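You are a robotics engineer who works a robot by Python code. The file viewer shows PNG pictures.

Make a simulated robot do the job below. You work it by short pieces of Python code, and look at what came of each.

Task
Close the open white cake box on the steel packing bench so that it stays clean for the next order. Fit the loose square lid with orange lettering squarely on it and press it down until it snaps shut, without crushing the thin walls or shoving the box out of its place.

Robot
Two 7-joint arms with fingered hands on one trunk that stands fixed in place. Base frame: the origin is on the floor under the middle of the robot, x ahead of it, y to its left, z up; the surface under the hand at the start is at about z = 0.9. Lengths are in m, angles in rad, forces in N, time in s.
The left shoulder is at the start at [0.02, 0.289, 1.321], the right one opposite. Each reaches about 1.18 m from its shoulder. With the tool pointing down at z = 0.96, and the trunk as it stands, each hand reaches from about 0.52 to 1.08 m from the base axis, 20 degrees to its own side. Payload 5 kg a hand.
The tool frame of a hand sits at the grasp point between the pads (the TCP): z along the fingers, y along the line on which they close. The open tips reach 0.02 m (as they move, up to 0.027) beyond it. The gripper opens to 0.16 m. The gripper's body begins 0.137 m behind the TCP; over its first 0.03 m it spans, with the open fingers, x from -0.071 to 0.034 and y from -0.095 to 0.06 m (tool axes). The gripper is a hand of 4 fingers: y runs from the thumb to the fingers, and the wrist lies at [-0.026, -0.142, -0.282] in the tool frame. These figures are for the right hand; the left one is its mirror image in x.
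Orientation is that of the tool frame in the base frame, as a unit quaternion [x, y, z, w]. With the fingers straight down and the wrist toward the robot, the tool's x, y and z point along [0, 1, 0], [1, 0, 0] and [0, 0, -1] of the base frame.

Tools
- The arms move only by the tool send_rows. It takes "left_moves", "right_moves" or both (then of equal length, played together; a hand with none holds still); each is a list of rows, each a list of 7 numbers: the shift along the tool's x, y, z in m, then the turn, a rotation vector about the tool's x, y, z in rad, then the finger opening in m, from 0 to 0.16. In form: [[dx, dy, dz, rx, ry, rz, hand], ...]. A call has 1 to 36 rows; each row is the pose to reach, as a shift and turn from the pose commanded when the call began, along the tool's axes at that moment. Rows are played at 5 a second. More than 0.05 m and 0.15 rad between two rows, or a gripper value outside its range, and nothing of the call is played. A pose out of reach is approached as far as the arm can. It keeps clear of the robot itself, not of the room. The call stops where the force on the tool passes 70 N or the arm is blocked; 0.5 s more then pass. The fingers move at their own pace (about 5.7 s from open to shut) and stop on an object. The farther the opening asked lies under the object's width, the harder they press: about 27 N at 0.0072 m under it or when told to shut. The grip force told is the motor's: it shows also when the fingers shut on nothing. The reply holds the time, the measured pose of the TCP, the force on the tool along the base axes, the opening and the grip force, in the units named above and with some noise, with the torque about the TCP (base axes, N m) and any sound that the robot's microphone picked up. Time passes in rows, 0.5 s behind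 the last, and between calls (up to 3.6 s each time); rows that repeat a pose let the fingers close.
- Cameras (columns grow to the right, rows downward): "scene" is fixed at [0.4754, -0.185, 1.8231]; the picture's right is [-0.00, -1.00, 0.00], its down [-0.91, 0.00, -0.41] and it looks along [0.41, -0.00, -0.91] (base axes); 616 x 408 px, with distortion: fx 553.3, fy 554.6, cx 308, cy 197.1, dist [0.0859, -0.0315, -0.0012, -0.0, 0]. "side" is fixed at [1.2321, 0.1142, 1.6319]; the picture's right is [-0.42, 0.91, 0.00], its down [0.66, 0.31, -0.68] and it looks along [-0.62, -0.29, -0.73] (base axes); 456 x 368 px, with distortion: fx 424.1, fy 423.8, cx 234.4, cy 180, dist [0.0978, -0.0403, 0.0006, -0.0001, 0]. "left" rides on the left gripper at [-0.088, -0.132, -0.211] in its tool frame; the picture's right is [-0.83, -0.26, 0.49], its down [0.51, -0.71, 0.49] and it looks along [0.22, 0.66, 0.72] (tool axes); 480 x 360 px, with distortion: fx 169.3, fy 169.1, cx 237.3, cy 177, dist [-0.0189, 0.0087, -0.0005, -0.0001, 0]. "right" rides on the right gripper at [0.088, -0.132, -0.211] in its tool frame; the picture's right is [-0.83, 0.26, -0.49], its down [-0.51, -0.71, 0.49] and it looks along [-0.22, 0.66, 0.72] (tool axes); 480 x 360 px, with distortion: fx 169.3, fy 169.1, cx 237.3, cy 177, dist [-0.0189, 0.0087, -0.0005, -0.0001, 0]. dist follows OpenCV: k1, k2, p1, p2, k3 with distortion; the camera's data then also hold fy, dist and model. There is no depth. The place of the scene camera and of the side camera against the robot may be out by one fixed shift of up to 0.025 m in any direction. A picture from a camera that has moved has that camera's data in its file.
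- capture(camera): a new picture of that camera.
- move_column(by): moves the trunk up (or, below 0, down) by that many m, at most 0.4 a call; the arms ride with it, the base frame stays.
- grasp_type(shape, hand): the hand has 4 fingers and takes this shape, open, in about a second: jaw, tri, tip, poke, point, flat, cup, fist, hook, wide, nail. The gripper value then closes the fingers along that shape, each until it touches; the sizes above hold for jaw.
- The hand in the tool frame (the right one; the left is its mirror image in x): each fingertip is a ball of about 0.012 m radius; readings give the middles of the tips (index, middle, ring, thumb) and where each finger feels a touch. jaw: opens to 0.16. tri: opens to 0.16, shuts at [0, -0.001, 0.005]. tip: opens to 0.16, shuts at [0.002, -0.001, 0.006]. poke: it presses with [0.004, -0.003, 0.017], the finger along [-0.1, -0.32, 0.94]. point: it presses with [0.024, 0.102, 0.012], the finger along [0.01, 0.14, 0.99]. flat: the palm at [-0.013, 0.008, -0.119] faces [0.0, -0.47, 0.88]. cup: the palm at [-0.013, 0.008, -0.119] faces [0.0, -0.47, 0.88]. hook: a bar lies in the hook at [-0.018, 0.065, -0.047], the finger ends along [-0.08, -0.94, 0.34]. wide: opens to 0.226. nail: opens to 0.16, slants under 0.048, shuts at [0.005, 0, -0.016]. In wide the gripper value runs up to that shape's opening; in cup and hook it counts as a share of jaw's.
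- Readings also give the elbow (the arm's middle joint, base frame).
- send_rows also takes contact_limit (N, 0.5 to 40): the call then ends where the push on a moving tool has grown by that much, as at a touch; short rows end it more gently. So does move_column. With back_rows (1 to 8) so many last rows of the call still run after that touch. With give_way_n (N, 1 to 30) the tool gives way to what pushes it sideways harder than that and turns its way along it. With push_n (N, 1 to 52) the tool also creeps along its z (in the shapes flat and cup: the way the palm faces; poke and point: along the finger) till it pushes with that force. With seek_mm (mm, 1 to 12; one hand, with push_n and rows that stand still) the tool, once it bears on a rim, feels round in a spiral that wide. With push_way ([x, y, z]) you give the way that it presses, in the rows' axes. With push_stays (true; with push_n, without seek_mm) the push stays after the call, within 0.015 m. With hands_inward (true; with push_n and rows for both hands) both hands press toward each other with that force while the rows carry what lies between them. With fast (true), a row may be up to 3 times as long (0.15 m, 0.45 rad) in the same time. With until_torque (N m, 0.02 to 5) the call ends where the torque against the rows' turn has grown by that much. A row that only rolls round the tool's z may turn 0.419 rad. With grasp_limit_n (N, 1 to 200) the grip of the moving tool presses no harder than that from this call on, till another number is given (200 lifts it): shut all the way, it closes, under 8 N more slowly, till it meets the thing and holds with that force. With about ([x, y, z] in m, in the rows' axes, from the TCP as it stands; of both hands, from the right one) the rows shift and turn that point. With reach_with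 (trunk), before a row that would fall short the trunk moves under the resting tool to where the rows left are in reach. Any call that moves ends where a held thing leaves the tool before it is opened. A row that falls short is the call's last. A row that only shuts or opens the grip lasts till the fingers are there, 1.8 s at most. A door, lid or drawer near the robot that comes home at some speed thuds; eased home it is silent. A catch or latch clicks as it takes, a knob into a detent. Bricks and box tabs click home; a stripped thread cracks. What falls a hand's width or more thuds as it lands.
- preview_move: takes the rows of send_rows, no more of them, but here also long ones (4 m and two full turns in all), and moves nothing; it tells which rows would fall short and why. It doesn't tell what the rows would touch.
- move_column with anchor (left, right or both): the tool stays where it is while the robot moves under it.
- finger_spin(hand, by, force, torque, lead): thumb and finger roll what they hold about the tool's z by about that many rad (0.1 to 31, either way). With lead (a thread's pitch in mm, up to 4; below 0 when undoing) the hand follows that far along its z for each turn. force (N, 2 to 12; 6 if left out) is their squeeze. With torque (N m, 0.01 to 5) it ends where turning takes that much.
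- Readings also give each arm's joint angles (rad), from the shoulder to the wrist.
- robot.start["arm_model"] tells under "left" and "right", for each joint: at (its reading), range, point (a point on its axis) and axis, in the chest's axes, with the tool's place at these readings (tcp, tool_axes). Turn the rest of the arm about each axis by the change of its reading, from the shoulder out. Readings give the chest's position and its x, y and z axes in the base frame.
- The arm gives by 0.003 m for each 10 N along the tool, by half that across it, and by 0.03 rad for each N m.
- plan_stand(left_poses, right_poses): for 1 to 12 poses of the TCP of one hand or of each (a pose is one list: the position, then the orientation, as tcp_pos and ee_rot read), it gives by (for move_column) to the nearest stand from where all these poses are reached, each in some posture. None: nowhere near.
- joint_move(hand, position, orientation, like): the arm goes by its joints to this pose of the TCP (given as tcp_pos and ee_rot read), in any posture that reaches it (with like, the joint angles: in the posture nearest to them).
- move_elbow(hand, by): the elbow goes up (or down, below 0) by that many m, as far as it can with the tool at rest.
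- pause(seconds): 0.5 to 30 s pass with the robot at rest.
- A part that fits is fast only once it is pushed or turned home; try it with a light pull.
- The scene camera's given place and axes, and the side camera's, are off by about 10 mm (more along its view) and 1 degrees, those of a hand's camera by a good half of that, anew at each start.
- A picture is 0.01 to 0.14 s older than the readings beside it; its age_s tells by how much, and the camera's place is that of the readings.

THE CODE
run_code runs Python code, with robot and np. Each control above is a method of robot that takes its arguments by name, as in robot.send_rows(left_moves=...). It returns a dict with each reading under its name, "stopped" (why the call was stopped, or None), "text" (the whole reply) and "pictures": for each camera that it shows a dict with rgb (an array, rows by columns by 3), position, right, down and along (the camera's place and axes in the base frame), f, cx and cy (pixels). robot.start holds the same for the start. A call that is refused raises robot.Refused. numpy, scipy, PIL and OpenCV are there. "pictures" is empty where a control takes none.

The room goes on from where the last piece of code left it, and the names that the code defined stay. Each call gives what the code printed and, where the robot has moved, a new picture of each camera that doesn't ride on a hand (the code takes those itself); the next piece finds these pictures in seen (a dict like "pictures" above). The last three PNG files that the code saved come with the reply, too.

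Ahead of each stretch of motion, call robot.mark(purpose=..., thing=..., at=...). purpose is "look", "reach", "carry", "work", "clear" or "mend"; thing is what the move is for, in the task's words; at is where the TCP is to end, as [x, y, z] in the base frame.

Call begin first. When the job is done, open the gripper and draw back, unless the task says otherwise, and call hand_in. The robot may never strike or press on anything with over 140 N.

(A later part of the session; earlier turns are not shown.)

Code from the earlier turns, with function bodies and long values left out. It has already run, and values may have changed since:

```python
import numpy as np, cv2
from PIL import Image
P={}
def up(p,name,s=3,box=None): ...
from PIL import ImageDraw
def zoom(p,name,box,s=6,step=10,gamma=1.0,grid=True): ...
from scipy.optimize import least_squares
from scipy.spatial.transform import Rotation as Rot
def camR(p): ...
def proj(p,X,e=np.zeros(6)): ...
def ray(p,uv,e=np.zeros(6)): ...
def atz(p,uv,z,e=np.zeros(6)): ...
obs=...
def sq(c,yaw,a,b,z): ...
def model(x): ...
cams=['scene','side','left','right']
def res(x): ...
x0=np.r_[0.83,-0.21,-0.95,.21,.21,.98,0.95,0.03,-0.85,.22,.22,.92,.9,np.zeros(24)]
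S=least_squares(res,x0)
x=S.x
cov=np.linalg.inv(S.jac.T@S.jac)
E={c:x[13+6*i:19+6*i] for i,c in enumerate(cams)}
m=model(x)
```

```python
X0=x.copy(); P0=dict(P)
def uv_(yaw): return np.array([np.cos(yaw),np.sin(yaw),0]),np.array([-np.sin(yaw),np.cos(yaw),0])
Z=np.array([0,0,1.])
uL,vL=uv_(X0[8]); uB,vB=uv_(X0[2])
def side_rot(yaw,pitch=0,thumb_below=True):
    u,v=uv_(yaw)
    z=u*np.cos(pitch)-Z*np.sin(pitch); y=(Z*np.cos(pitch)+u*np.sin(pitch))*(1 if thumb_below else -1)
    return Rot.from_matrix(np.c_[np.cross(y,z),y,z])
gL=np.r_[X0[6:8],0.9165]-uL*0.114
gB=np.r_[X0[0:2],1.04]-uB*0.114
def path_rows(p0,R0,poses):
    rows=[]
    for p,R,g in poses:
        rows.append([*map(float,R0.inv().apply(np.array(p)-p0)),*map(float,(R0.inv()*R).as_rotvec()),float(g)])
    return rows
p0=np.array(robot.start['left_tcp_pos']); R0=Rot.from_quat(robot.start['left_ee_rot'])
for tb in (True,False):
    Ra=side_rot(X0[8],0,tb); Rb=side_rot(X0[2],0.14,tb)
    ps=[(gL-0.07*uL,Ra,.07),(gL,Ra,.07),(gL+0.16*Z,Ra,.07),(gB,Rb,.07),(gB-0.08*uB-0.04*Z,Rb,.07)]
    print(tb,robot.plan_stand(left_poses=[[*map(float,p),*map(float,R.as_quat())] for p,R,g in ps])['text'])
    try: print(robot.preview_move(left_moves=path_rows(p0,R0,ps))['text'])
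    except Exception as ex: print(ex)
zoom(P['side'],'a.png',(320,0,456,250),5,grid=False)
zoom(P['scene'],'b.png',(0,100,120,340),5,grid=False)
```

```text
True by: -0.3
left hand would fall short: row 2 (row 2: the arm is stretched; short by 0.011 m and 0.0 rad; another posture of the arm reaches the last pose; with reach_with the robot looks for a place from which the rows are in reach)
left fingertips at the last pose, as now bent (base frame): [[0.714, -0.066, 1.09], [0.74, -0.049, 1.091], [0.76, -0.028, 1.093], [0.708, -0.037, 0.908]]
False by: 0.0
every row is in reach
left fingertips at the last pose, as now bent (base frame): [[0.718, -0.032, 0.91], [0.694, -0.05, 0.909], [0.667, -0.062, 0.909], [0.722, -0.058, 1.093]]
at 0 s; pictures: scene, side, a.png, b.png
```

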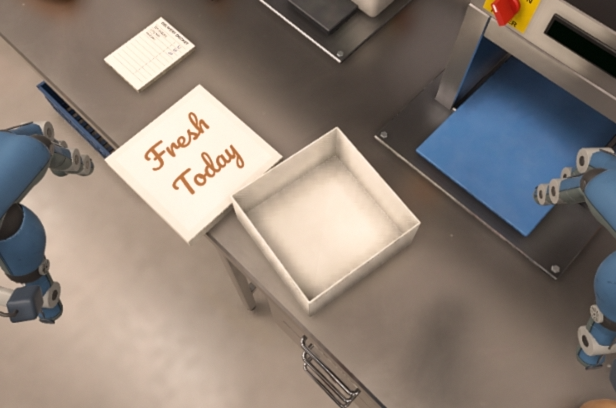

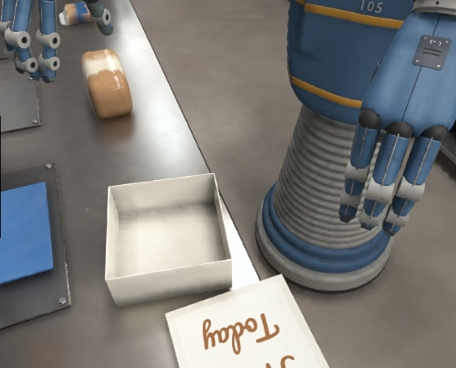

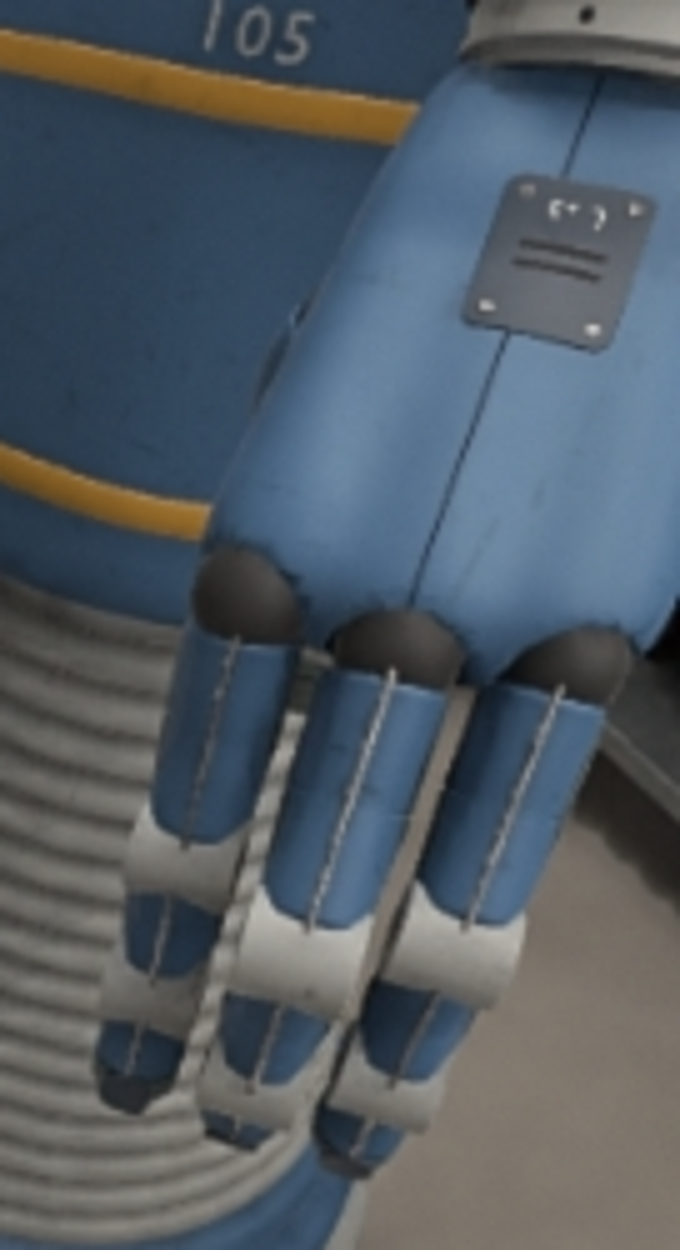

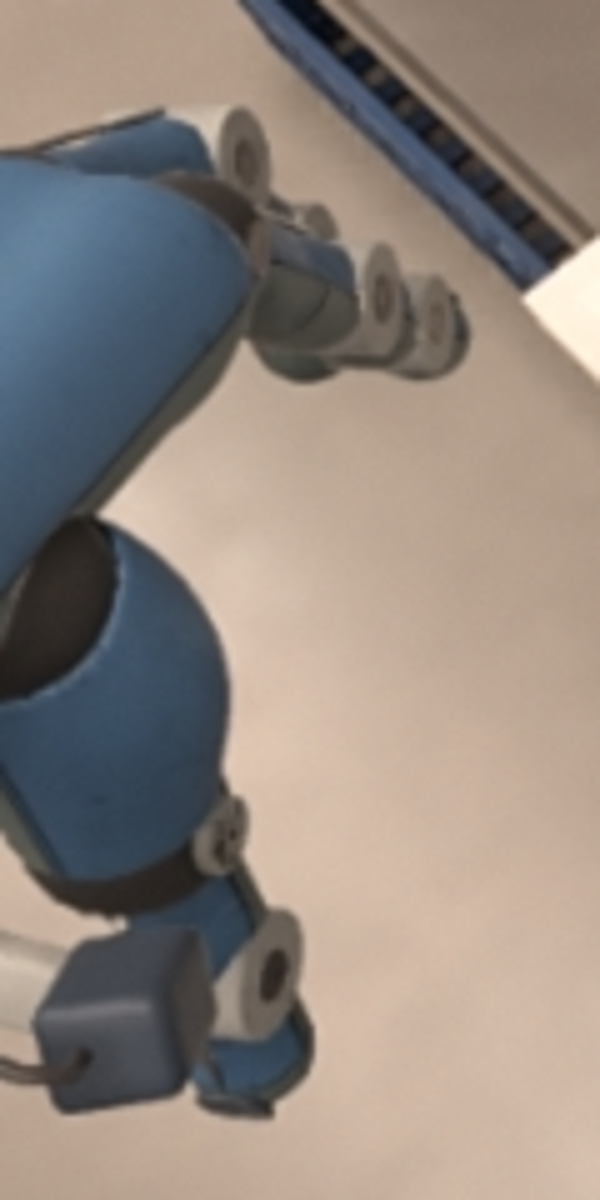

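```python
AM=robot.start['arm_model']
CP=np.array(robot.start['chest position']); CA=np.array(robot.start['chest axes']).T
def fk(side,q,dz=0):
    M=AM[side]; R=np.eye(3); t=np.zeros(3); pts=[]
    for i in range(7):
        a=np.array(M['axis'][i]); a/=np.linalg.norm(a); p=np.array(M['point'][i])
        pts.append(CP+[0,0,dz]+CA@(R@p+t))
        Ri=Rot.from_rotvec(a*(q[i]-M['at'][i])).as_matrix()
        t=t+R@(p-Ri@p); R=R@Ri
    return CP+[0,0,dz]+CA@(R@np.array(M['tcp'])+t), Rot.from_matrix(CA@R@np.array(M['tool_axes']).T), np.array(pts)
def ik(side,p,R,q0,dz=0,w=0.003):
    lo,hi=np.array(AM[side]['range']).T
    def f(q):
        a,b,_=fk(side,q,dz); return np.r_[a-p,0.3*(b*R.inv()).as_rotvec(),w*(q-q0)]
    s=least_squares(f,np.clip(q0,lo+1e-3,hi-1e-3),bounds=(lo,hi)); return s.x,np.linalg.norm(s.fun[:6])
def interp(pa,Ra,pb,Rb,s): return pa+(pb-pa)*s, Ra*Rot.from_rotvec((Ra.inv()*Rb).as_rotvec()*s)
print(fk('left',AM['left']['at'])[0])
for tb,dz in ((True,-0.1),(False,0)):
    Ra=side_rot(X0[8],0,tb); Rb=side_rot(X0[2],0.14,tb)
    print(tb,'turn',R0.apply((R0.inv()*Ra).as_rotvec()))
    ps=[(gL-0.07*uL,Ra,.07),(gL,Ra,.07),(gL+0.16*Z,Ra,.07),(gB,Rb,.07),(gB-0.08*uB-0.04*Z,Rb,.07)]
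    q=np.array(AM['left']['at']); pa,Rp=p0+[0,0,dz],R0
    for p,R,g in ps:
        for s in np.linspace(0,1,11)[1:]:
            q,er=ik('left',*interp(pa,Rp,p,R,s),q,dz)
        pa,Rp=p,R; pts=fk('left',q,dz)[2]
        print(q,round(er,4),'elbow',pts[3],'wrist',pts[5])
```

```text
[0.7182 0.1253 1.1842]
True turn [-0.6116 -1.4858 -0.6099]
[ 1.2262  0.5506  0.9895  1.067  -1.6446  1.4638  0.1499] 0.0 elbow [0.3865 0.4996 1.0692] wrist [0.6487 0.3741 0.774 ]
[ 1.1965  0.3926  1.0177  0.8432 -1.6123  1.4203  0.2295] 0.0 elbow [0.4084 0.4341 1.0488] wrist [0.6984 0.3249 0.774 ]
[ 1.4604  0.5815  1.0401  1.2536 -1.5648  1.2403  0.1012] 0.0 elbow [0.4058 0.5109 1.1606] wrist [0.6984 0.3249 0.934 ]
[ 1.4699  0.431   1.0493  1.5276 -1.4652  1.0859 -0.1802] 0.0 elbow [0.435  0.4498 1.1616] wrist [0.61   0.1481 0.9382]
[ 1.4379  0.5601  0.9856  1.643  -1.5508  1.1644 -0.1972] 0.0 elbow [0.4082 0.5034 1.1498] wrist [0.5638 0.2134 0.8982]
False turn [-1.7601  0.7245  1.7651]
[ 1.6451  0.6923  0.822   1.6026  2.5401 -0.0894 -0.8657] 0.0 elbow [0.3812 0.5562 1.3242] wrist [0.6116 0.3368 1.059 ]
[ 1.6079  0.5529  0.8632  1.4397  2.5749 -0.0446 -0.8313] 0.0 elbow [0.415  0.5027 1.3131] wrist [0.6613 0.2875 1.059 ]
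[ 1.9757  0.5395  0.6879  1.6002  2.6982  0.0174 -0.7271] 0.0 elbow [0.3937 0.5011 1.452 ] wrist [0.6613 0.2875 1.219 ]
[ 2.0967  0.0996  0.587   1.7212  2.8623 -0.0941 -0.5894] 0.0 elbow [0.4211 0.3156 1.5204] wrist [0.5899 0.0852 1.2204]
[ 2.0774  0.2203  0.5314  1.8923  2.7942 -0.2206 -0.6451] 0.0 elbow [0.4196 0.3708 1.5085] wrist [0.5437 0.1505 1.1804]
at 0 s; pictures: none, as the robot has not moved
```

```python
CMD={'left':[p0.copy(),R0,0.16],'right':[np.array(robot.start['right_tcp_pos']),Rot.from_quat(robot.start['right_ee_rot']),0.16]}
def sm(s): s=np.clip(s,0,1); return s*s*(3-2*s)
def bez(pts,s):
    pts=[np.array(p,float) for p in pts]
    while len(pts)>1: pts=[a+(b-a)*s for a,b in zip(pts[:-1],pts[1:])]
    return pts[0]
def chk(rows):
    r=np.array([[0]*7]+rows); 
    return np.linalg.norm(np.diff(r[:,:3],axis=0),axis=1).max(), max((Rot.from_rotvec(a).inv()*Rot.from_rotvec(b)).magnitude() for a,b in zip(r[:-1,3:6],r[1:,3:6]))
Rg=side_rot(X0[8],np.radians(5),False)
pre=gL-0.055*uL
N=28; poses=[]
for i in range(1,N+1):
    s=sm(i/N)
    poses.append((bez([p0,p0+[0.0,0.04,-0.08],pre-0.06*uL+0.02*Z,pre],s),interp(p0,R0,pre,Rg,s)[1],0.16+(0.055-0.16)*min(1,i/22)))
rows=path_rows(p0,R0,poses); print(chk(rows))
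for p,R,g in poses[::3]+poses[-1:]:
    pts=np.array([[sx,sy,sz] for sx in(-0.039,0.08) for sy in (-g/2-0.03,g/2+0.04) for sz in (0.02,-0.06)]+[[-0.088,-0.132,-0.211]])
    W=p+R.apply(pts); print(p,round(g,3),'max along u from lid edge',round(((W-gL)@uL).max(),3),'min z',round(W[:,2].min(),3))
print(robot.preview_move(left_moves=rows)['text'])
```

```text
(np.float64(0.018862026887046846), 0.1375481258612058)
[0.7268 0.1224 1.1776] 0.155 max along u from lid edge -0.009 min z 1.156
[0.7274 0.1285 1.1645] 0.141 max along u from lid edge -0.022 min z 1.132
[0.7317 0.1396 1.1358] 0.127 max along u from lid edge -0.041 min z 1.083
[0.7426 0.1522 1.0932] 0.112 max along u from lid edge -0.059 min z 1.015
[0.7607 0.1626 1.0422] 0.098 max along u from lid edge -0.072 min z 0.943
[0.7834 0.1676 0.9924] 0.084 max along u from lid edge -0.064 min z 0.886
[0.8062 0.1658 0.9531] 0.069 max along u from lid edge -0.049 min z 0.853
[0.8249 0.1586 0.9292] 0.055 max along u from lid edge -0.039 min z 0.845
[0.8369 0.1502 0.9188] 0.055 max along u from lid edge -0.032 min z 0.845
[0.8411 0.1464 0.9165] 0.055 max along u from lid edge -0.03 min z 0.848
[0.8411 0.1464 0.9165] 0.055 max along u from lid edge -0.03 min z 0.848
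every row is in reach
left fingertips at the last pose, as now bent (base frame): [[0.846, 0.158, 0.827], [0.825, 0.136, 0.825], [0.8, 0.119, 0.825], [0.847, 0.14, 1.01]]
at 0 s; pictures: scene, side
```

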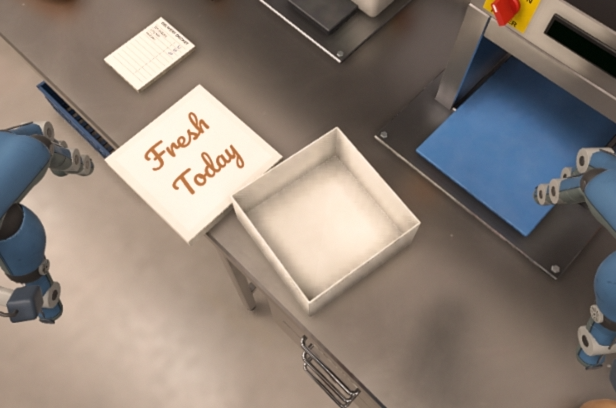

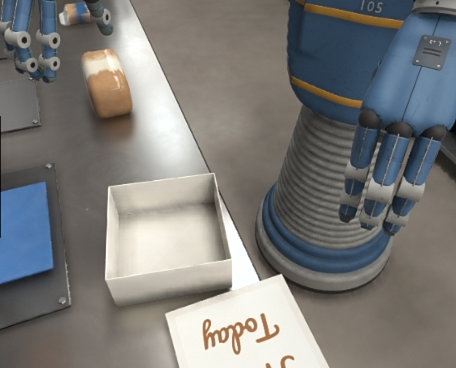

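```python
LOG=[]
def play(side,poses,**kw):
    p,R,g=CMD[side]
    r=robot.send_rows(**{side+'_moves':path_rows(p,R,poses)},**kw)
    if r['stopped']: CMD[side]=[np.array(r[side+'_tcp_pos']),Rot.from_quat(r[side+'_ee_rot']),poses[-1][2]]
    else: CMD[side]=[np.array(poses[-1][0]),poses[-1][1],poses[-1][2]]
    LOG.append(r); print(r['text']); print('cmd',CMD[side][0],CMD[side][1].as_quat())
    return r
def snap(cs=('scene','side','left','right')):
    return {c:robot.capture(camera=c)['pictures'][c] for c in cs}
robot.mark(purpose='reach',thing='lid with orange lettering',at=[float(a) for a in gL])
r=play('left',poses)
P1=snap()
up(P1['left'],'l.png',3); zoom(P1['scene'],'a.png',(0,100,260,330),5)
```

```text
time: 6.9
left_tcp_pos: [0.839, 0.1476, 0.9172]
left_ee_rot: [-0.283, 0.682, -0.622, 0.262]
left_force: [-0.6, 0.9, 0.3]
left_ft_torque: [0.01, 0.02, 0.01]
left_grip_width: 0.0548
left_grip_force: 0.0
left_shape: jaw
left_fingertips: [[-0.0105, 0.0399, 0.0059], [0.0189, 0.0406, 0.0063], [0.048, 0.0396, -0.0006], [0.0001, -0.0409, 0.0047]]
left_joint angles: [1.798, 0.578, 0.637, 1.614, 2.475, -0.089, -0.639]
left_elbow: [0.4018, 0.5159, 1.3829]
right_tcp_pos: [0.6615, -0.4707, 1.2044]
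right_ee_rot: [0.708, 0.707, 0.0, -0.002]
right_force: [0.6, -1.1, -0.9]
right_ft_torque: [-0.02, -0.01, -0.03]
right_grip_width: 0.1593
right_grip_force: 0.1
right_shape: jaw
right_fingertips: [[0.0112, 0.0906, 0.0047], [-0.0196, 0.0921, 0.0056], [-0.0477, 0.0932, 0.0001], [0.0001, -0.0929, 0.0031]]
right_joint angles: [2.882, 0.377, -0.199, 1.897, -0.225, -0.288, -0.202]
right_elbow: [0.1583, -0.461, 1.7123]
left joints allow a turn about the tool's z of: [0.698, -2.618]
trunk travel left (down, up): [-0.322, 0.368]
chest position: [0.01, -0.0015, 1.32]
chest axes: [[1.0, 0.0, -0.0075], [0.0, 1.0, 0.0007], [0.0075, -0.0007, 1.0]]
cmd [0.8411 0.1464 0.9165] [-0.2837  0.6805 -0.6236  0.2599]
at 7 s; pictures: scene, side, l.png, a.png
```

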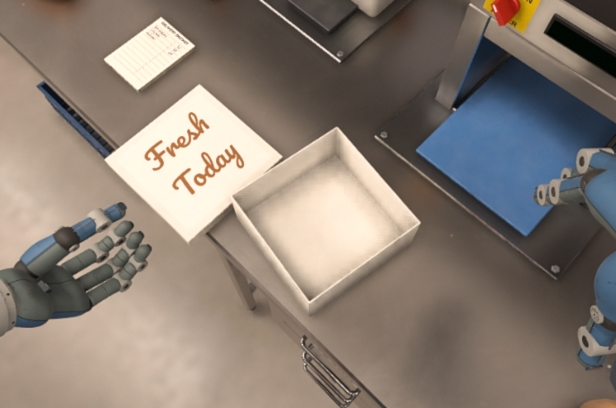

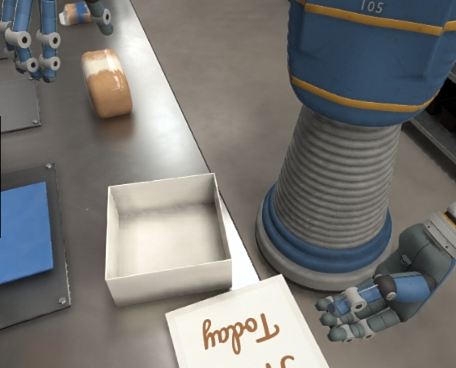

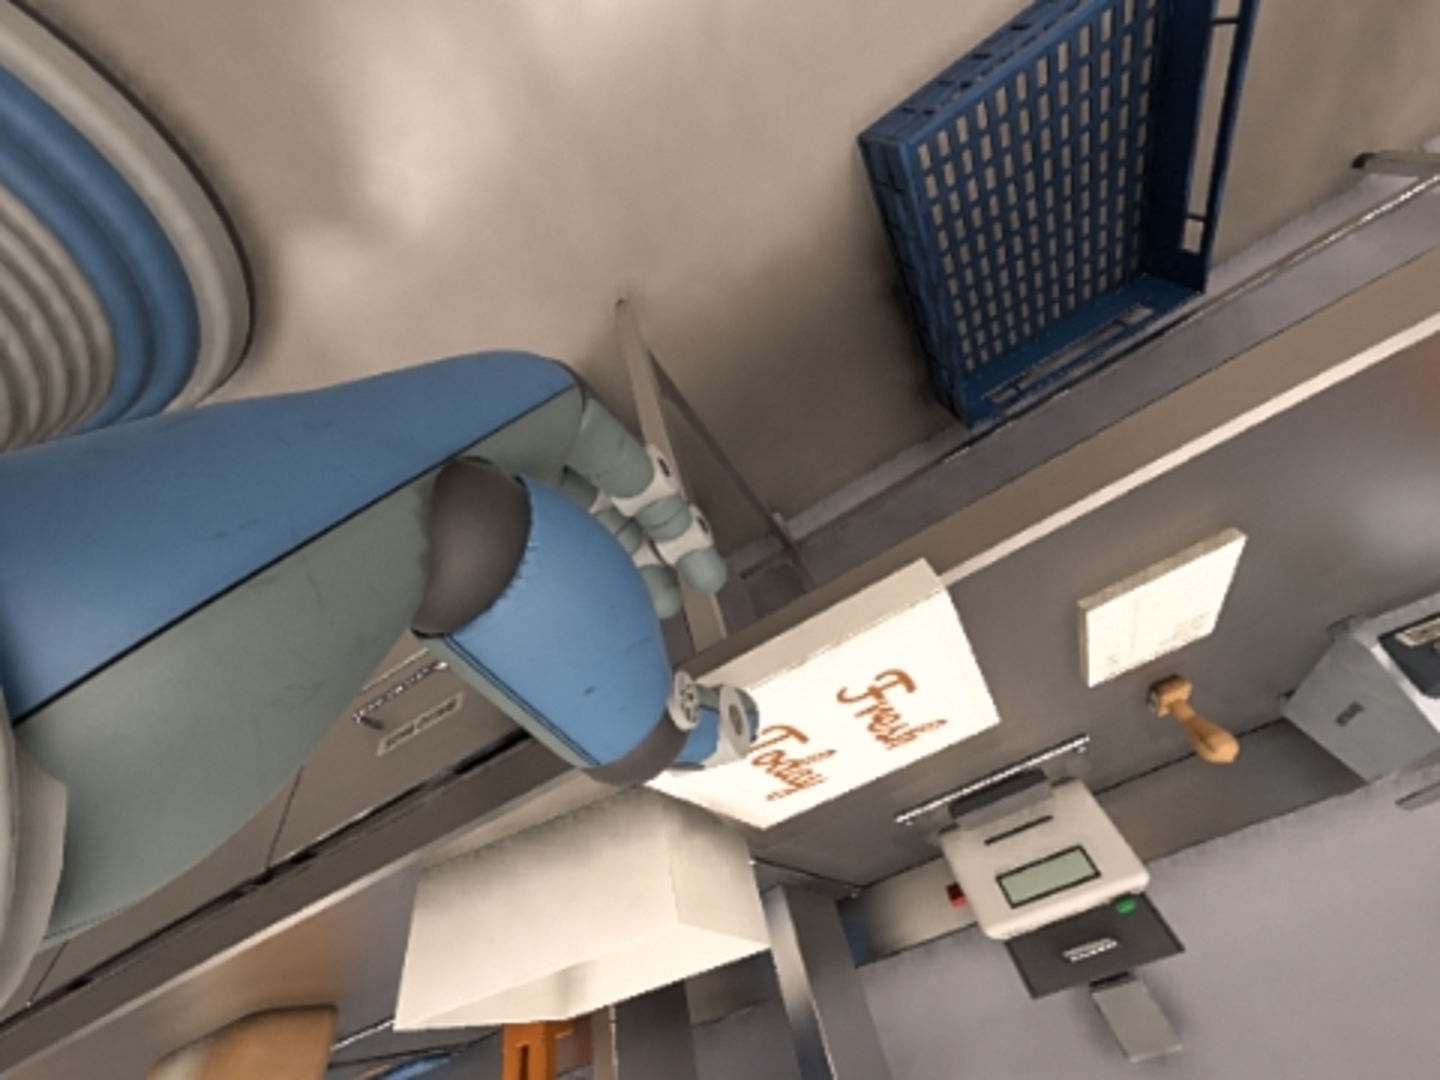

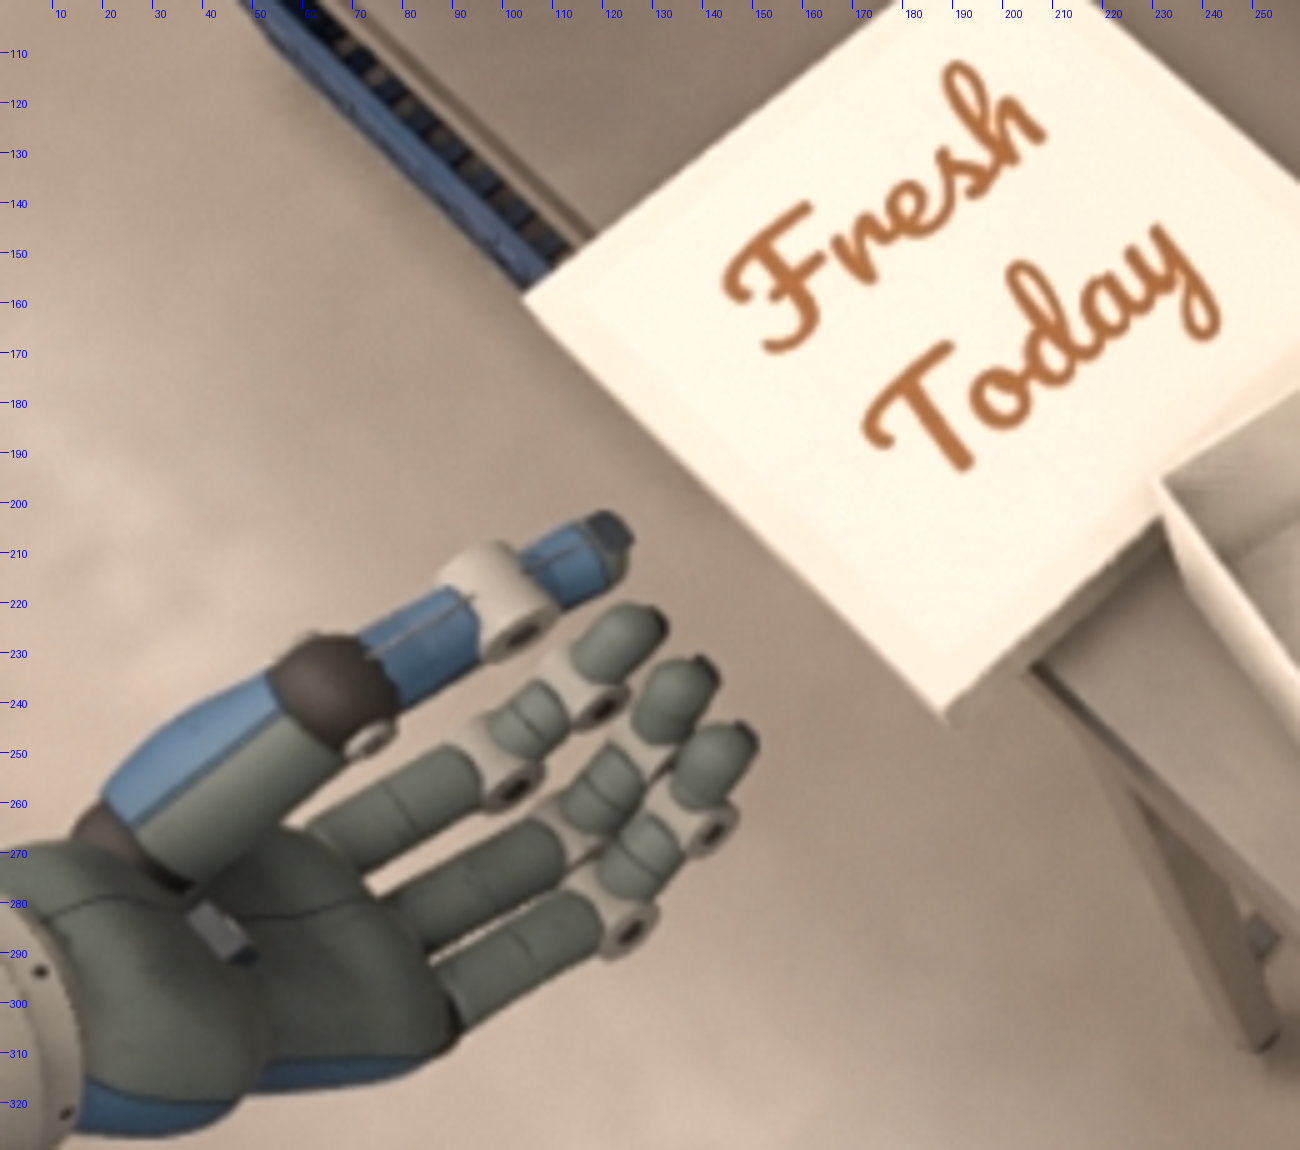

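```python
def snapavg(cs=('scene','side','left','right'),n=3):
    out={}; rs=[]
    for c in cs:
        ps=[]
        for i in range(n):
            r=robot.capture(camera=c); ps.append(r['pictures'][c]); rs.append(r)
        p=dict(ps[0]); p['rgb']=np.mean([q['rgb'] for q in ps],0).round().astype(np.uint8)
        for k in('position','right','down','along'): p[k]=np.mean([q[k] for q in ps],0)
        out[c]=p
    return out,rs
P1,rs=snapavg()
print(rs[-1]['text'])
def tips(r,side='left'): return np.array(r[side+'_tcp_pos'])+Rot.from_quat(r[side+'_ee_rot']).apply(np.array(r[side+'_fingertips']))
r1=rs[-1] if 'left_tcp_pos' in rs[-1] else LOG[-1]
T1=tips(r1); print(T1)
def zoomo(p,name,box,s,e,pts=(),balls=(),lines=(),gamma=1.0):
    zoom(p,name,box,s,gamma=gamma); im=Image.open(name); d=ImageDraw.Draw(im)
    f=lambda X:(proj(p,X,e)-np.array(box[:2])+0.5)*s
    for X in pts:
        a,b=f(X)[0]; d.line([(a-4,b),(a+4,b)],fill=(255,0,0)); d.line([(a,b-4),(a,b+4)],fill=(255,0,0))
    for X,rad in balls:
        v=X-p['position']; v/=np.linalg.norm(v); a=np.cross(v,[0.3,0.2,1]); a/=np.linalg.norm(a); b=np.cross(v,a)
        d.line([tuple(q) for q in f(np.array([X+rad*(a*np.cos(t)+b*np.sin(t)) for t in np.linspace(0,2*np.pi,40)]))],fill=(255,0,0))
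    for A,B in lines:
        d.line([tuple(q) for q in f(np.linspace(A,B,20))],fill=(0,200,0))
    im.save(name)
balls=[(t,0.012) for t in T1]
zoomo(P1['left'],'l.png',(205,165,345,290),10,E['left'],m.values(),balls,gamma=1.5)
zoomo(P1['scene'],'a.png',(90,190,170,270),12,E['scene'],m.values(),balls)
zoomo(P1['side'],'b.png',(295,270,385,360),12,E['side'],m.values(),balls)
```

```text
taken
[[0.8482 0.1536 0.877 ]
 [0.8277 0.1325 0.8761]
 [0.8025 0.1165 0.8776]
 [0.8447 0.1415 0.9575]]
at 7 s; pictures: l.png, a.png, b.png
```

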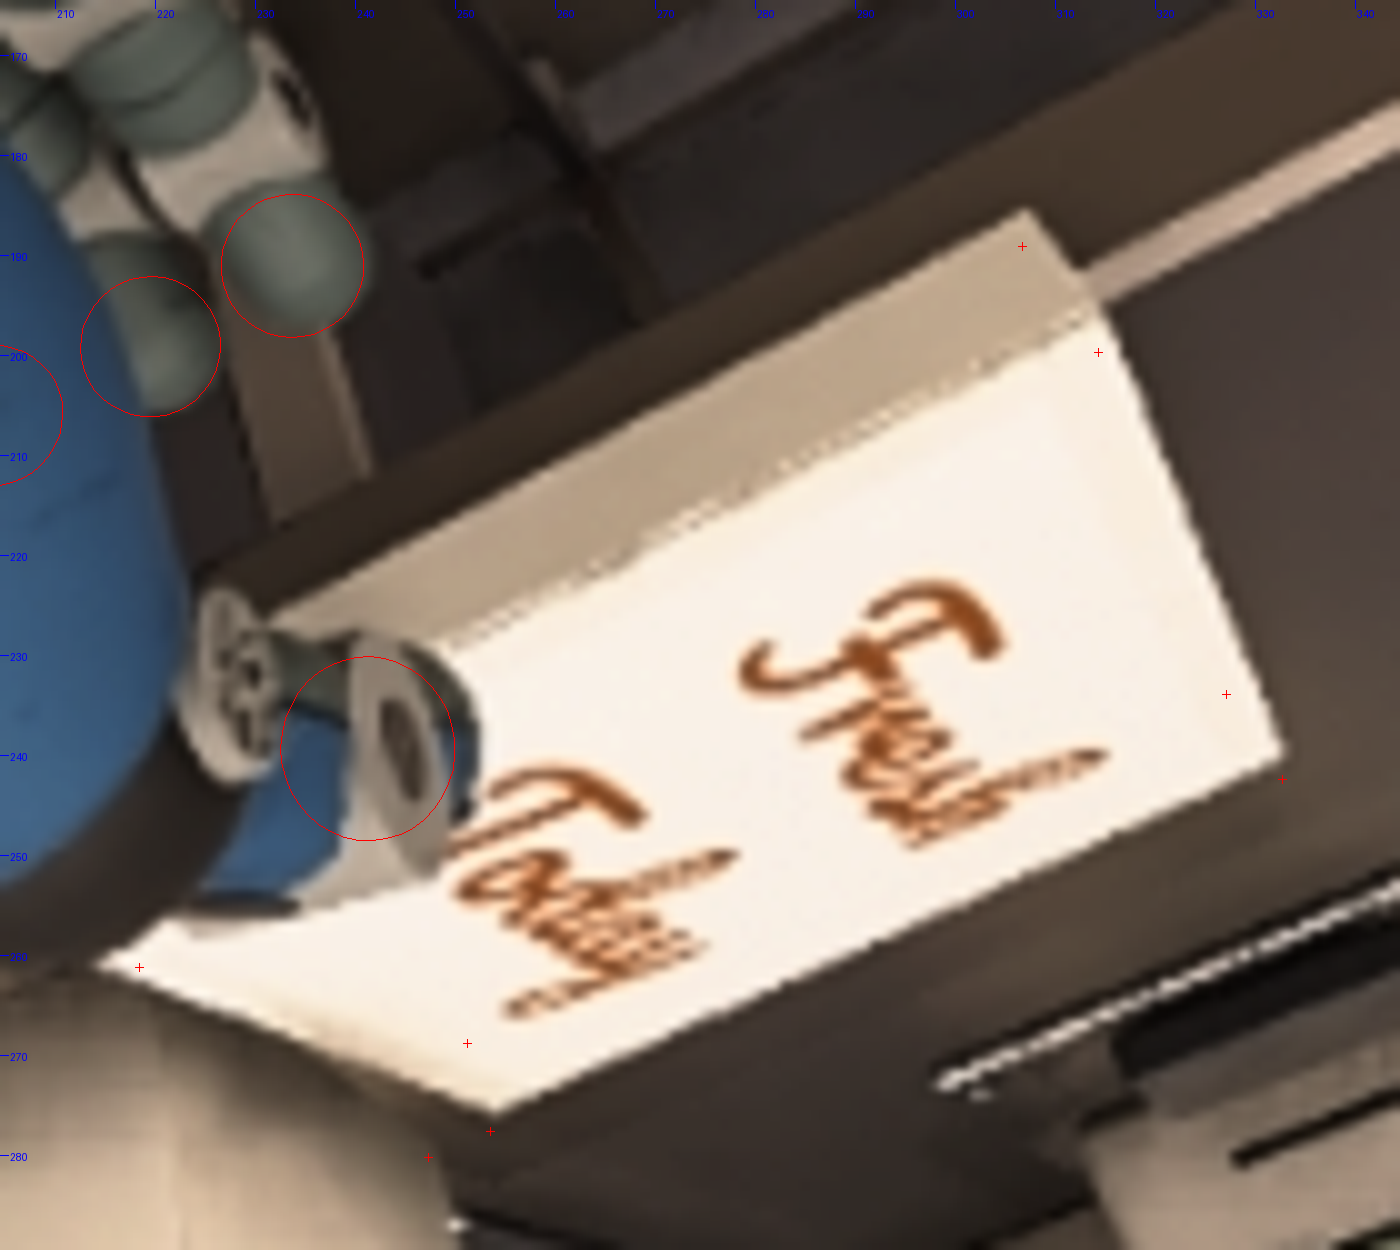

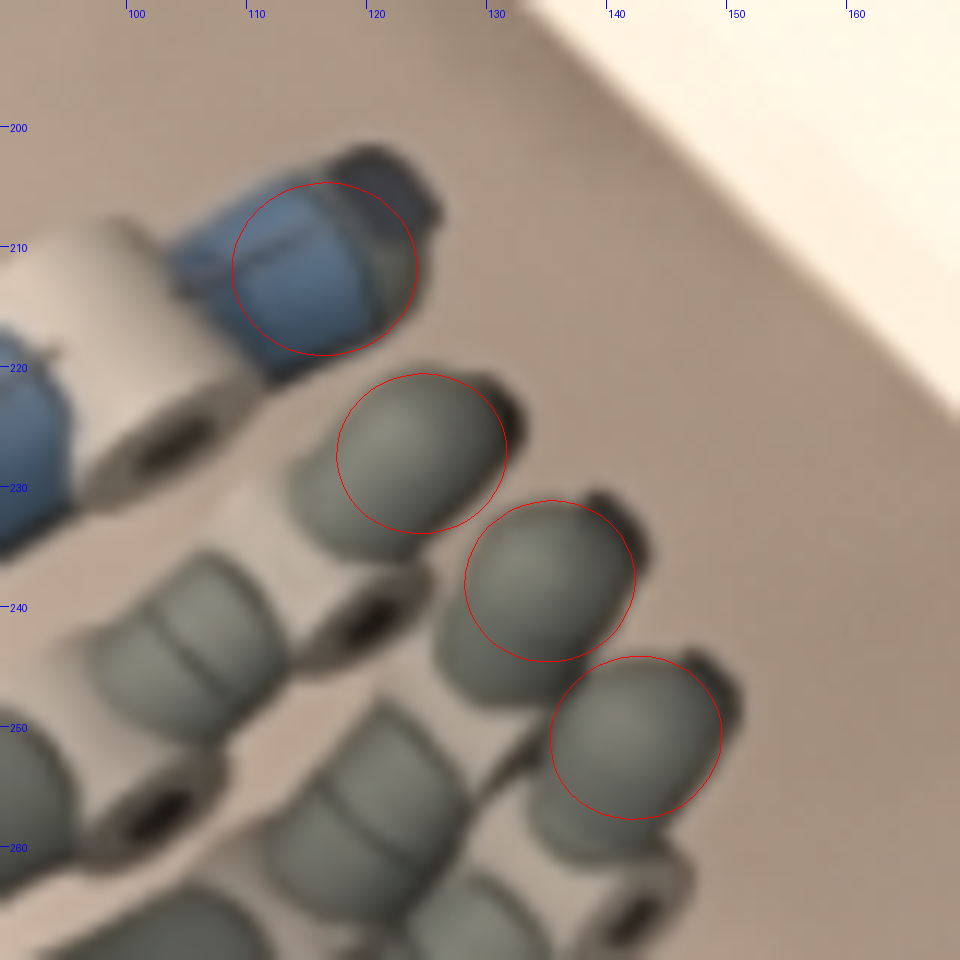

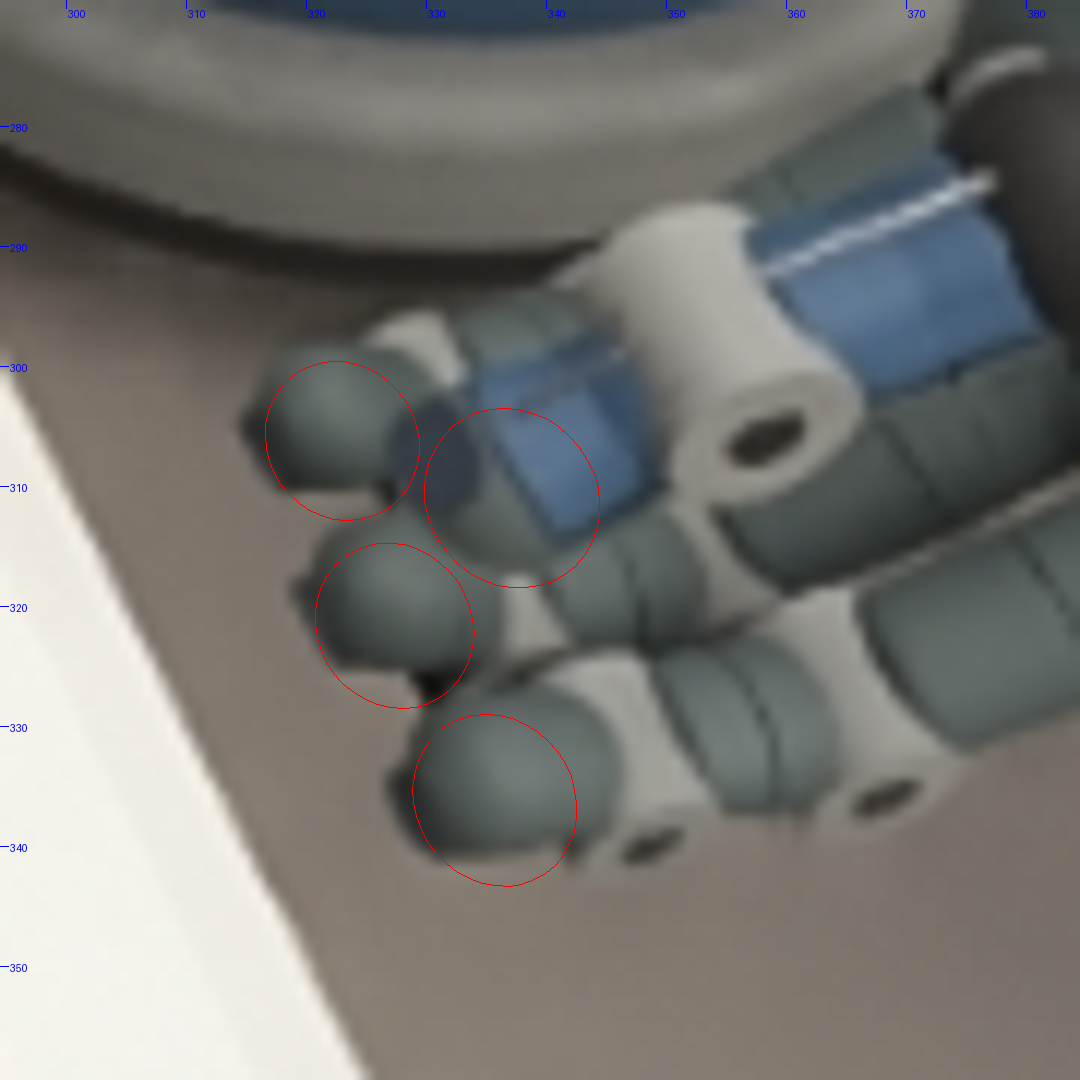

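```python
zoomo(P1['left'],'l.png',(120,250,270,355),9,E['left'],m.values(),gamma=1.8)
```

```text
at 7 s; pictures: l.png
```

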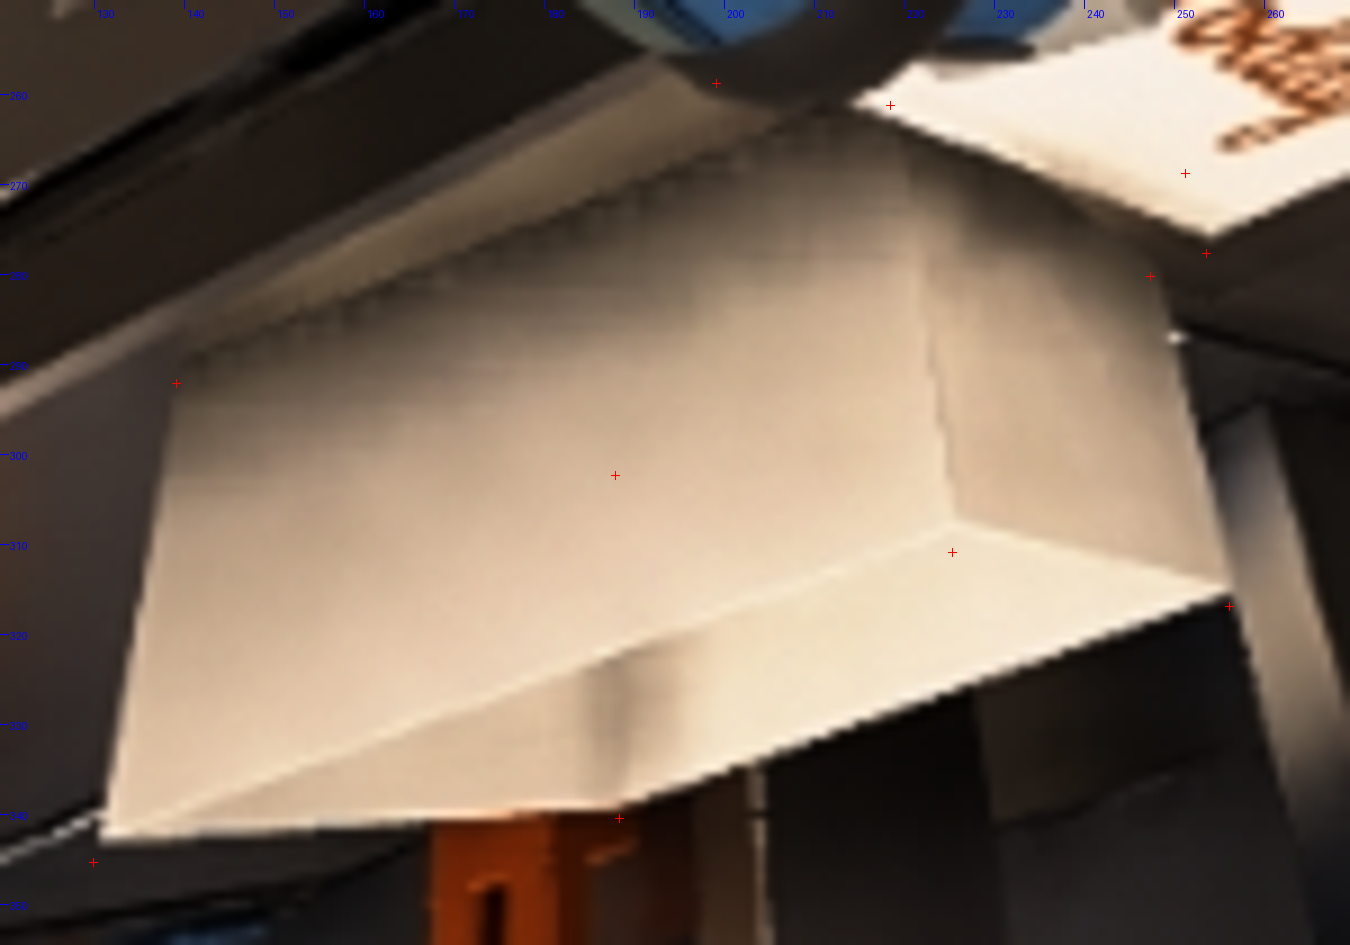

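```python
V=[(c,P0[c],obs[c]) for c in cams]
V.append(('left',P1['left'],{'L0':(314.9,196),'L0b':(307.2,185.1),'L1':(333.2,240),'L2':(254,276),'B0':(225.6,307.1),'B1':(256.6,315.2),'B2':(188.6,338.9),'B3':(130.3,343),'B3b':(139.3,290)}))
TO=[('scene',P1['scene'],T1,[(124.6,227),(135.3,237.7),(142.5,250.8),(117.4,211.2)]),
    ('side',P1['side'],T1,[(334.5,334.3),(326.4,319.1),(322,304.3),(336.8,309.5)]),
    ('left',P1['left'],T1[:2],[(233.9,190.7),(219.7,198.8)])]
def res2(x):
    m=model(x); r=[]; EE={c:x[13+6*i:19+6*i] for i,c in enumerate(cams)}
    for j,(c,p,o) in enumerate(V):
        e=EE[c]+(x[37:43] if j==2 else 0)
        for k,uv in o.items(): r+=list((proj(p,m[k],e)[0]-uv)/(1.0 if (k.endswith('b') and k!='L0b') else 0.35))
    for c,p,T,uv in TO: r+=list(((proj(p,T,EE[c])-uv)/0.6).ravel())
    for i,c in enumerate(cams): r+=list(EE[c]/np.array([.015]*3+[.012]*3 if i<2 else [.004]*3+[.007]*3))
    r+=list(x[37:43]/np.array([.001]*3+[.003]*3))
    r+=[(x[3]-x[4])/0.0003,(x[9]-x[10])/0.0003]
    return np.array(r)
S=least_squares(res2,np.r_[X0,np.zeros(6)]); X1=S.x
cov=np.linalg.inv(S.jac.T@S.jac)
print(X1[:13]); print(np.sqrt(np.diag(cov))[:13]); print(X1[13:].reshape(5,6)); print(S.cost,len(S.fun))
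E={c:X1[13+6*i:19+6*i] for i,c in enumerate(cams)}; m=model(X1)
for c,p,o in V: print(c,{k:np.round(proj(p,m[k],E[c])[0]-uv,1).tolist() for k,uv in o.items()})
for c,p,T,uv in TO: print(c,(proj(p,T,E[c])-uv).round(1).tolist())
uL,vL=uv_(X1[8]); uB,vB=uv_(X1[2])
edge=(m['L0']+m['L3'])/2; print('edge',edge)
print('tips rel edge (u,v,z)',(T1-edge)@np.c_[uL,vL,Z])
print('bench edge',[(atz(P0['scene'],(206,233),X1[12],E['scene'])-edge)@uL,(atz(P1['left'],(313,191.5),X1[12]-0.002,E['left'])-edge)@uL])
```

```text
[ 0.8274 -0.2051 -0.9568  0.2193  0.2195  0.9958  0.9629  0.0285 -0.7826  0.2295  0.2295  0.9239  0.8999]
[0.001  0.0012 0.0026 0.0008 0.0008 0.0008 0.0007 0.0006 0.0028 0.0009 0.0009 0.0007 0.0009]
[[-0.0023 -0.003   0.0051 -0.0038 -0.0048  0.0143]
 [ 0.0112 -0.008  -0.0116  0.0006  0.0037  0.    ]
 [ 0.0008  0.0008  0.0024 -0.0011  0.0033  0.0002]
 [ 0.0009  0.0035 -0.0024 -0.0076 -0.0104  0.0008]
 [ 0.      0.0002  0.0004 -0.0017 -0.0001 -0.0008]]
25.83892057722001 152
scene {'L0': [-0.2, -0.2], 'L1': [-0.0, 0.1], 'L2': [-0.1, -0.0], 'L3': [0.0, -0.2], 'L3b': [0.7, 1.1], 'B0': [-0.5, -0.0], 'B1': [0.3, 0.6], 'B2': [-0.0, -0.1], 'B3': [0.1, -0.1], 'B3b': [0.4, 0.2], 'B0b': [0.7, 0.2], 'B2b': [1.0, -1.2]}
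side {'B2': [0.2, 0.0], 'B3': [-0.3, -0.0], 'B0': [0.4, 0.3], 'B1': [-0.1, 0.1], 'B1b': [-0.8, -0.3], 'B0b': [0.3, -0.7], 'L2': [-0.2, -0.3], 'L3': [-0.0, 0.1]}
left {'L1': [0.0, 0.3], 'L2': [-0.4, 0.4], 'L0': [0.0, 0.3], 'L3': [0.2, 0.4], 'L3b': [0.4, 0.6], 'B1': [0.1, 0.5], 'B2': [-0.7, 0.2], 'B3': [-0.4, 0.2], 'B0': [-0.2, 0.2], 'B3b': [0.9, -0.1], 'B0b': [0.0, 0.3]}
right {'L0': [-0.0, -0.0], 'L1': [-0.1, 0.0], 'L3': [0.1, -0.0], 'L3b': [0.3, 0.5], 'B0': [-0.3, -0.4], 'B1': [-0.0, 0.5], 'B2': [0.1, 0.2], 'B3': [0.1, -0.2], 'B3b': [0.7, 0.7], 'B2b': [-0.1, 0.7]}
left {'L0': [0.1, -0.2], 'L0b': [-0.1, 0.1], 'L1': [-0.0, 0.1], 'L2': [-0.1, -0.2], 'B0': [0.1, 0.7], 'B1': [-0.1, -0.2], 'B2': [0.1, 0.0], 'B3': [-0.1, -0.3], 'B3b': [0.1, 0.0]}
scene [[0.3, -0.0], [0.3, -0.2], [0.2, -0.3], [-0.5, 0.3]]
side [[0.4, -0.3], [0.2, 0.5], [0.3, 0.0], [-0.4, -0.5]]
left [[0.0, -0.2], [0.1, -0.2]]
edge [0.8816 0.1094 0.9239]
tips rel edge (u,v,z) [[-0.0549  0.0078 -0.0469]
 [-0.0544 -0.0216 -0.0478]
 [-0.0611 -0.0507 -0.0463]
 [-0.0488 -0.0032  0.0336]]
bench edge [np.float64(0.035535519214934676), np.float64(0.029385733532494154)]
at 7 s; pictures: none, as the robot has not moved
```

```python
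def line(side,pb,Rb=None,g=None,n=8,ease=True):
    pa,Ra,ga=CMD[side]; Rb=Ra if Rb is None else Rb; g=ga if g is None else g
    out=[]
    for i in range(1,n+1):
        s=sm(i/n) if ease else i/n
        p,R=interp(pa,Ra,np.array(pb),Rb,s); out.append((p,R,ga+(g-ga)*s))
    return out
tgt=CMD['left'][0]+0.0552*uL+0.006*vL-0.0047*Z
robot.mark(purpose='reach',thing='lid with orange lettering',at=[float(a) for a in tgt])
r=play('left',line('left',tgt,g=0.042,n=8))
P2,_=snapavg(); T2=tips(r)
print('tips rel edge (u,v,z)',(T2-edge)@np.c_[uL,vL,Z])
balls=[(t,0.012) for t in T2]
zoomo(P2['left'],'l.png',(205,145,355,280),9,E['left'],m.values(),balls,gamma=1.2)
zoomo(P2['scene'],'a.png',(95,150,205,260),9,E['scene'],m.values(),balls)
zoomo(P2['right'],'b.png',(0,40,100,140),9,E['right'],m.values(),balls)
```

```text
time: 8.8
left_tcp_pos: [0.8822, 0.1126, 0.9137]
left_ee_rot: [-0.283, 0.682, -0.622, 0.261]
left_force: [-0.3, 0.2, 0.6]
left_ft_torque: [-0.02, -0.01, -0.01]
left_grip_width: 0.042
left_grip_force: 0.0
left_shape: jaw
left_fingertips: [[-0.0113, 0.0335, 0.0061], [0.0194, 0.0336, 0.0062], [0.0482, 0.0338, -0.0005], [-0.0005, -0.0339, 0.0048]]
left_joint angles: [1.731, 0.492, 0.712, 1.464, 2.464, -0.021, -0.599]
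left_elbow: [0.4235, 0.4795, 1.3616]
right_tcp_pos: [0.6617, -0.4712, 1.204]
right_ee_rot: [0.708, 0.707, 0.0, -0.002]
right_force: [0.1, 0.3, -0.1]
right_ft_torque: [0.01, 0.01, 0.02]
right_grip_width: 0.1593
right_grip_force: 0.0
right_shape: jaw
right_fingertips: [[0.0112, 0.0906, 0.0047], [-0.0196, 0.0921, 0.0056], [-0.0477, 0.0932, 0.0001], [0.0001, -0.0929, 0.0031]]
right_joint angles: [2.882, 0.377, -0.199, 1.899, -0.227, -0.288, -0.202]
right_elbow: [0.1597, -0.4555, 1.7118]
left joints allow a turn about the tool's z of: [0.524, -1.745]
trunk travel left (down, up): [-0.322, 0.368]
chest position: [0.0095, -0.0012, 1.3198]
chest axes: [[1.0, 0.0001, -0.0079], [-0.0001, 1.0, 0.0011], [0.0079, -0.0011, 1.0]]
cmd [0.8845 0.1117 0.9118] [-0.2837  0.6805 -0.6236  0.2599]
tips rel edge (u,v,z) [[ 0.0012  0.0142 -0.0441]
 [ 0.0014 -0.0165 -0.0443]
 [-0.0053 -0.0453 -0.044 ]
 [ 0.006   0.0031  0.0231]]
at 9 s; pictures: scene, side, l.png, a.png, b.png
```

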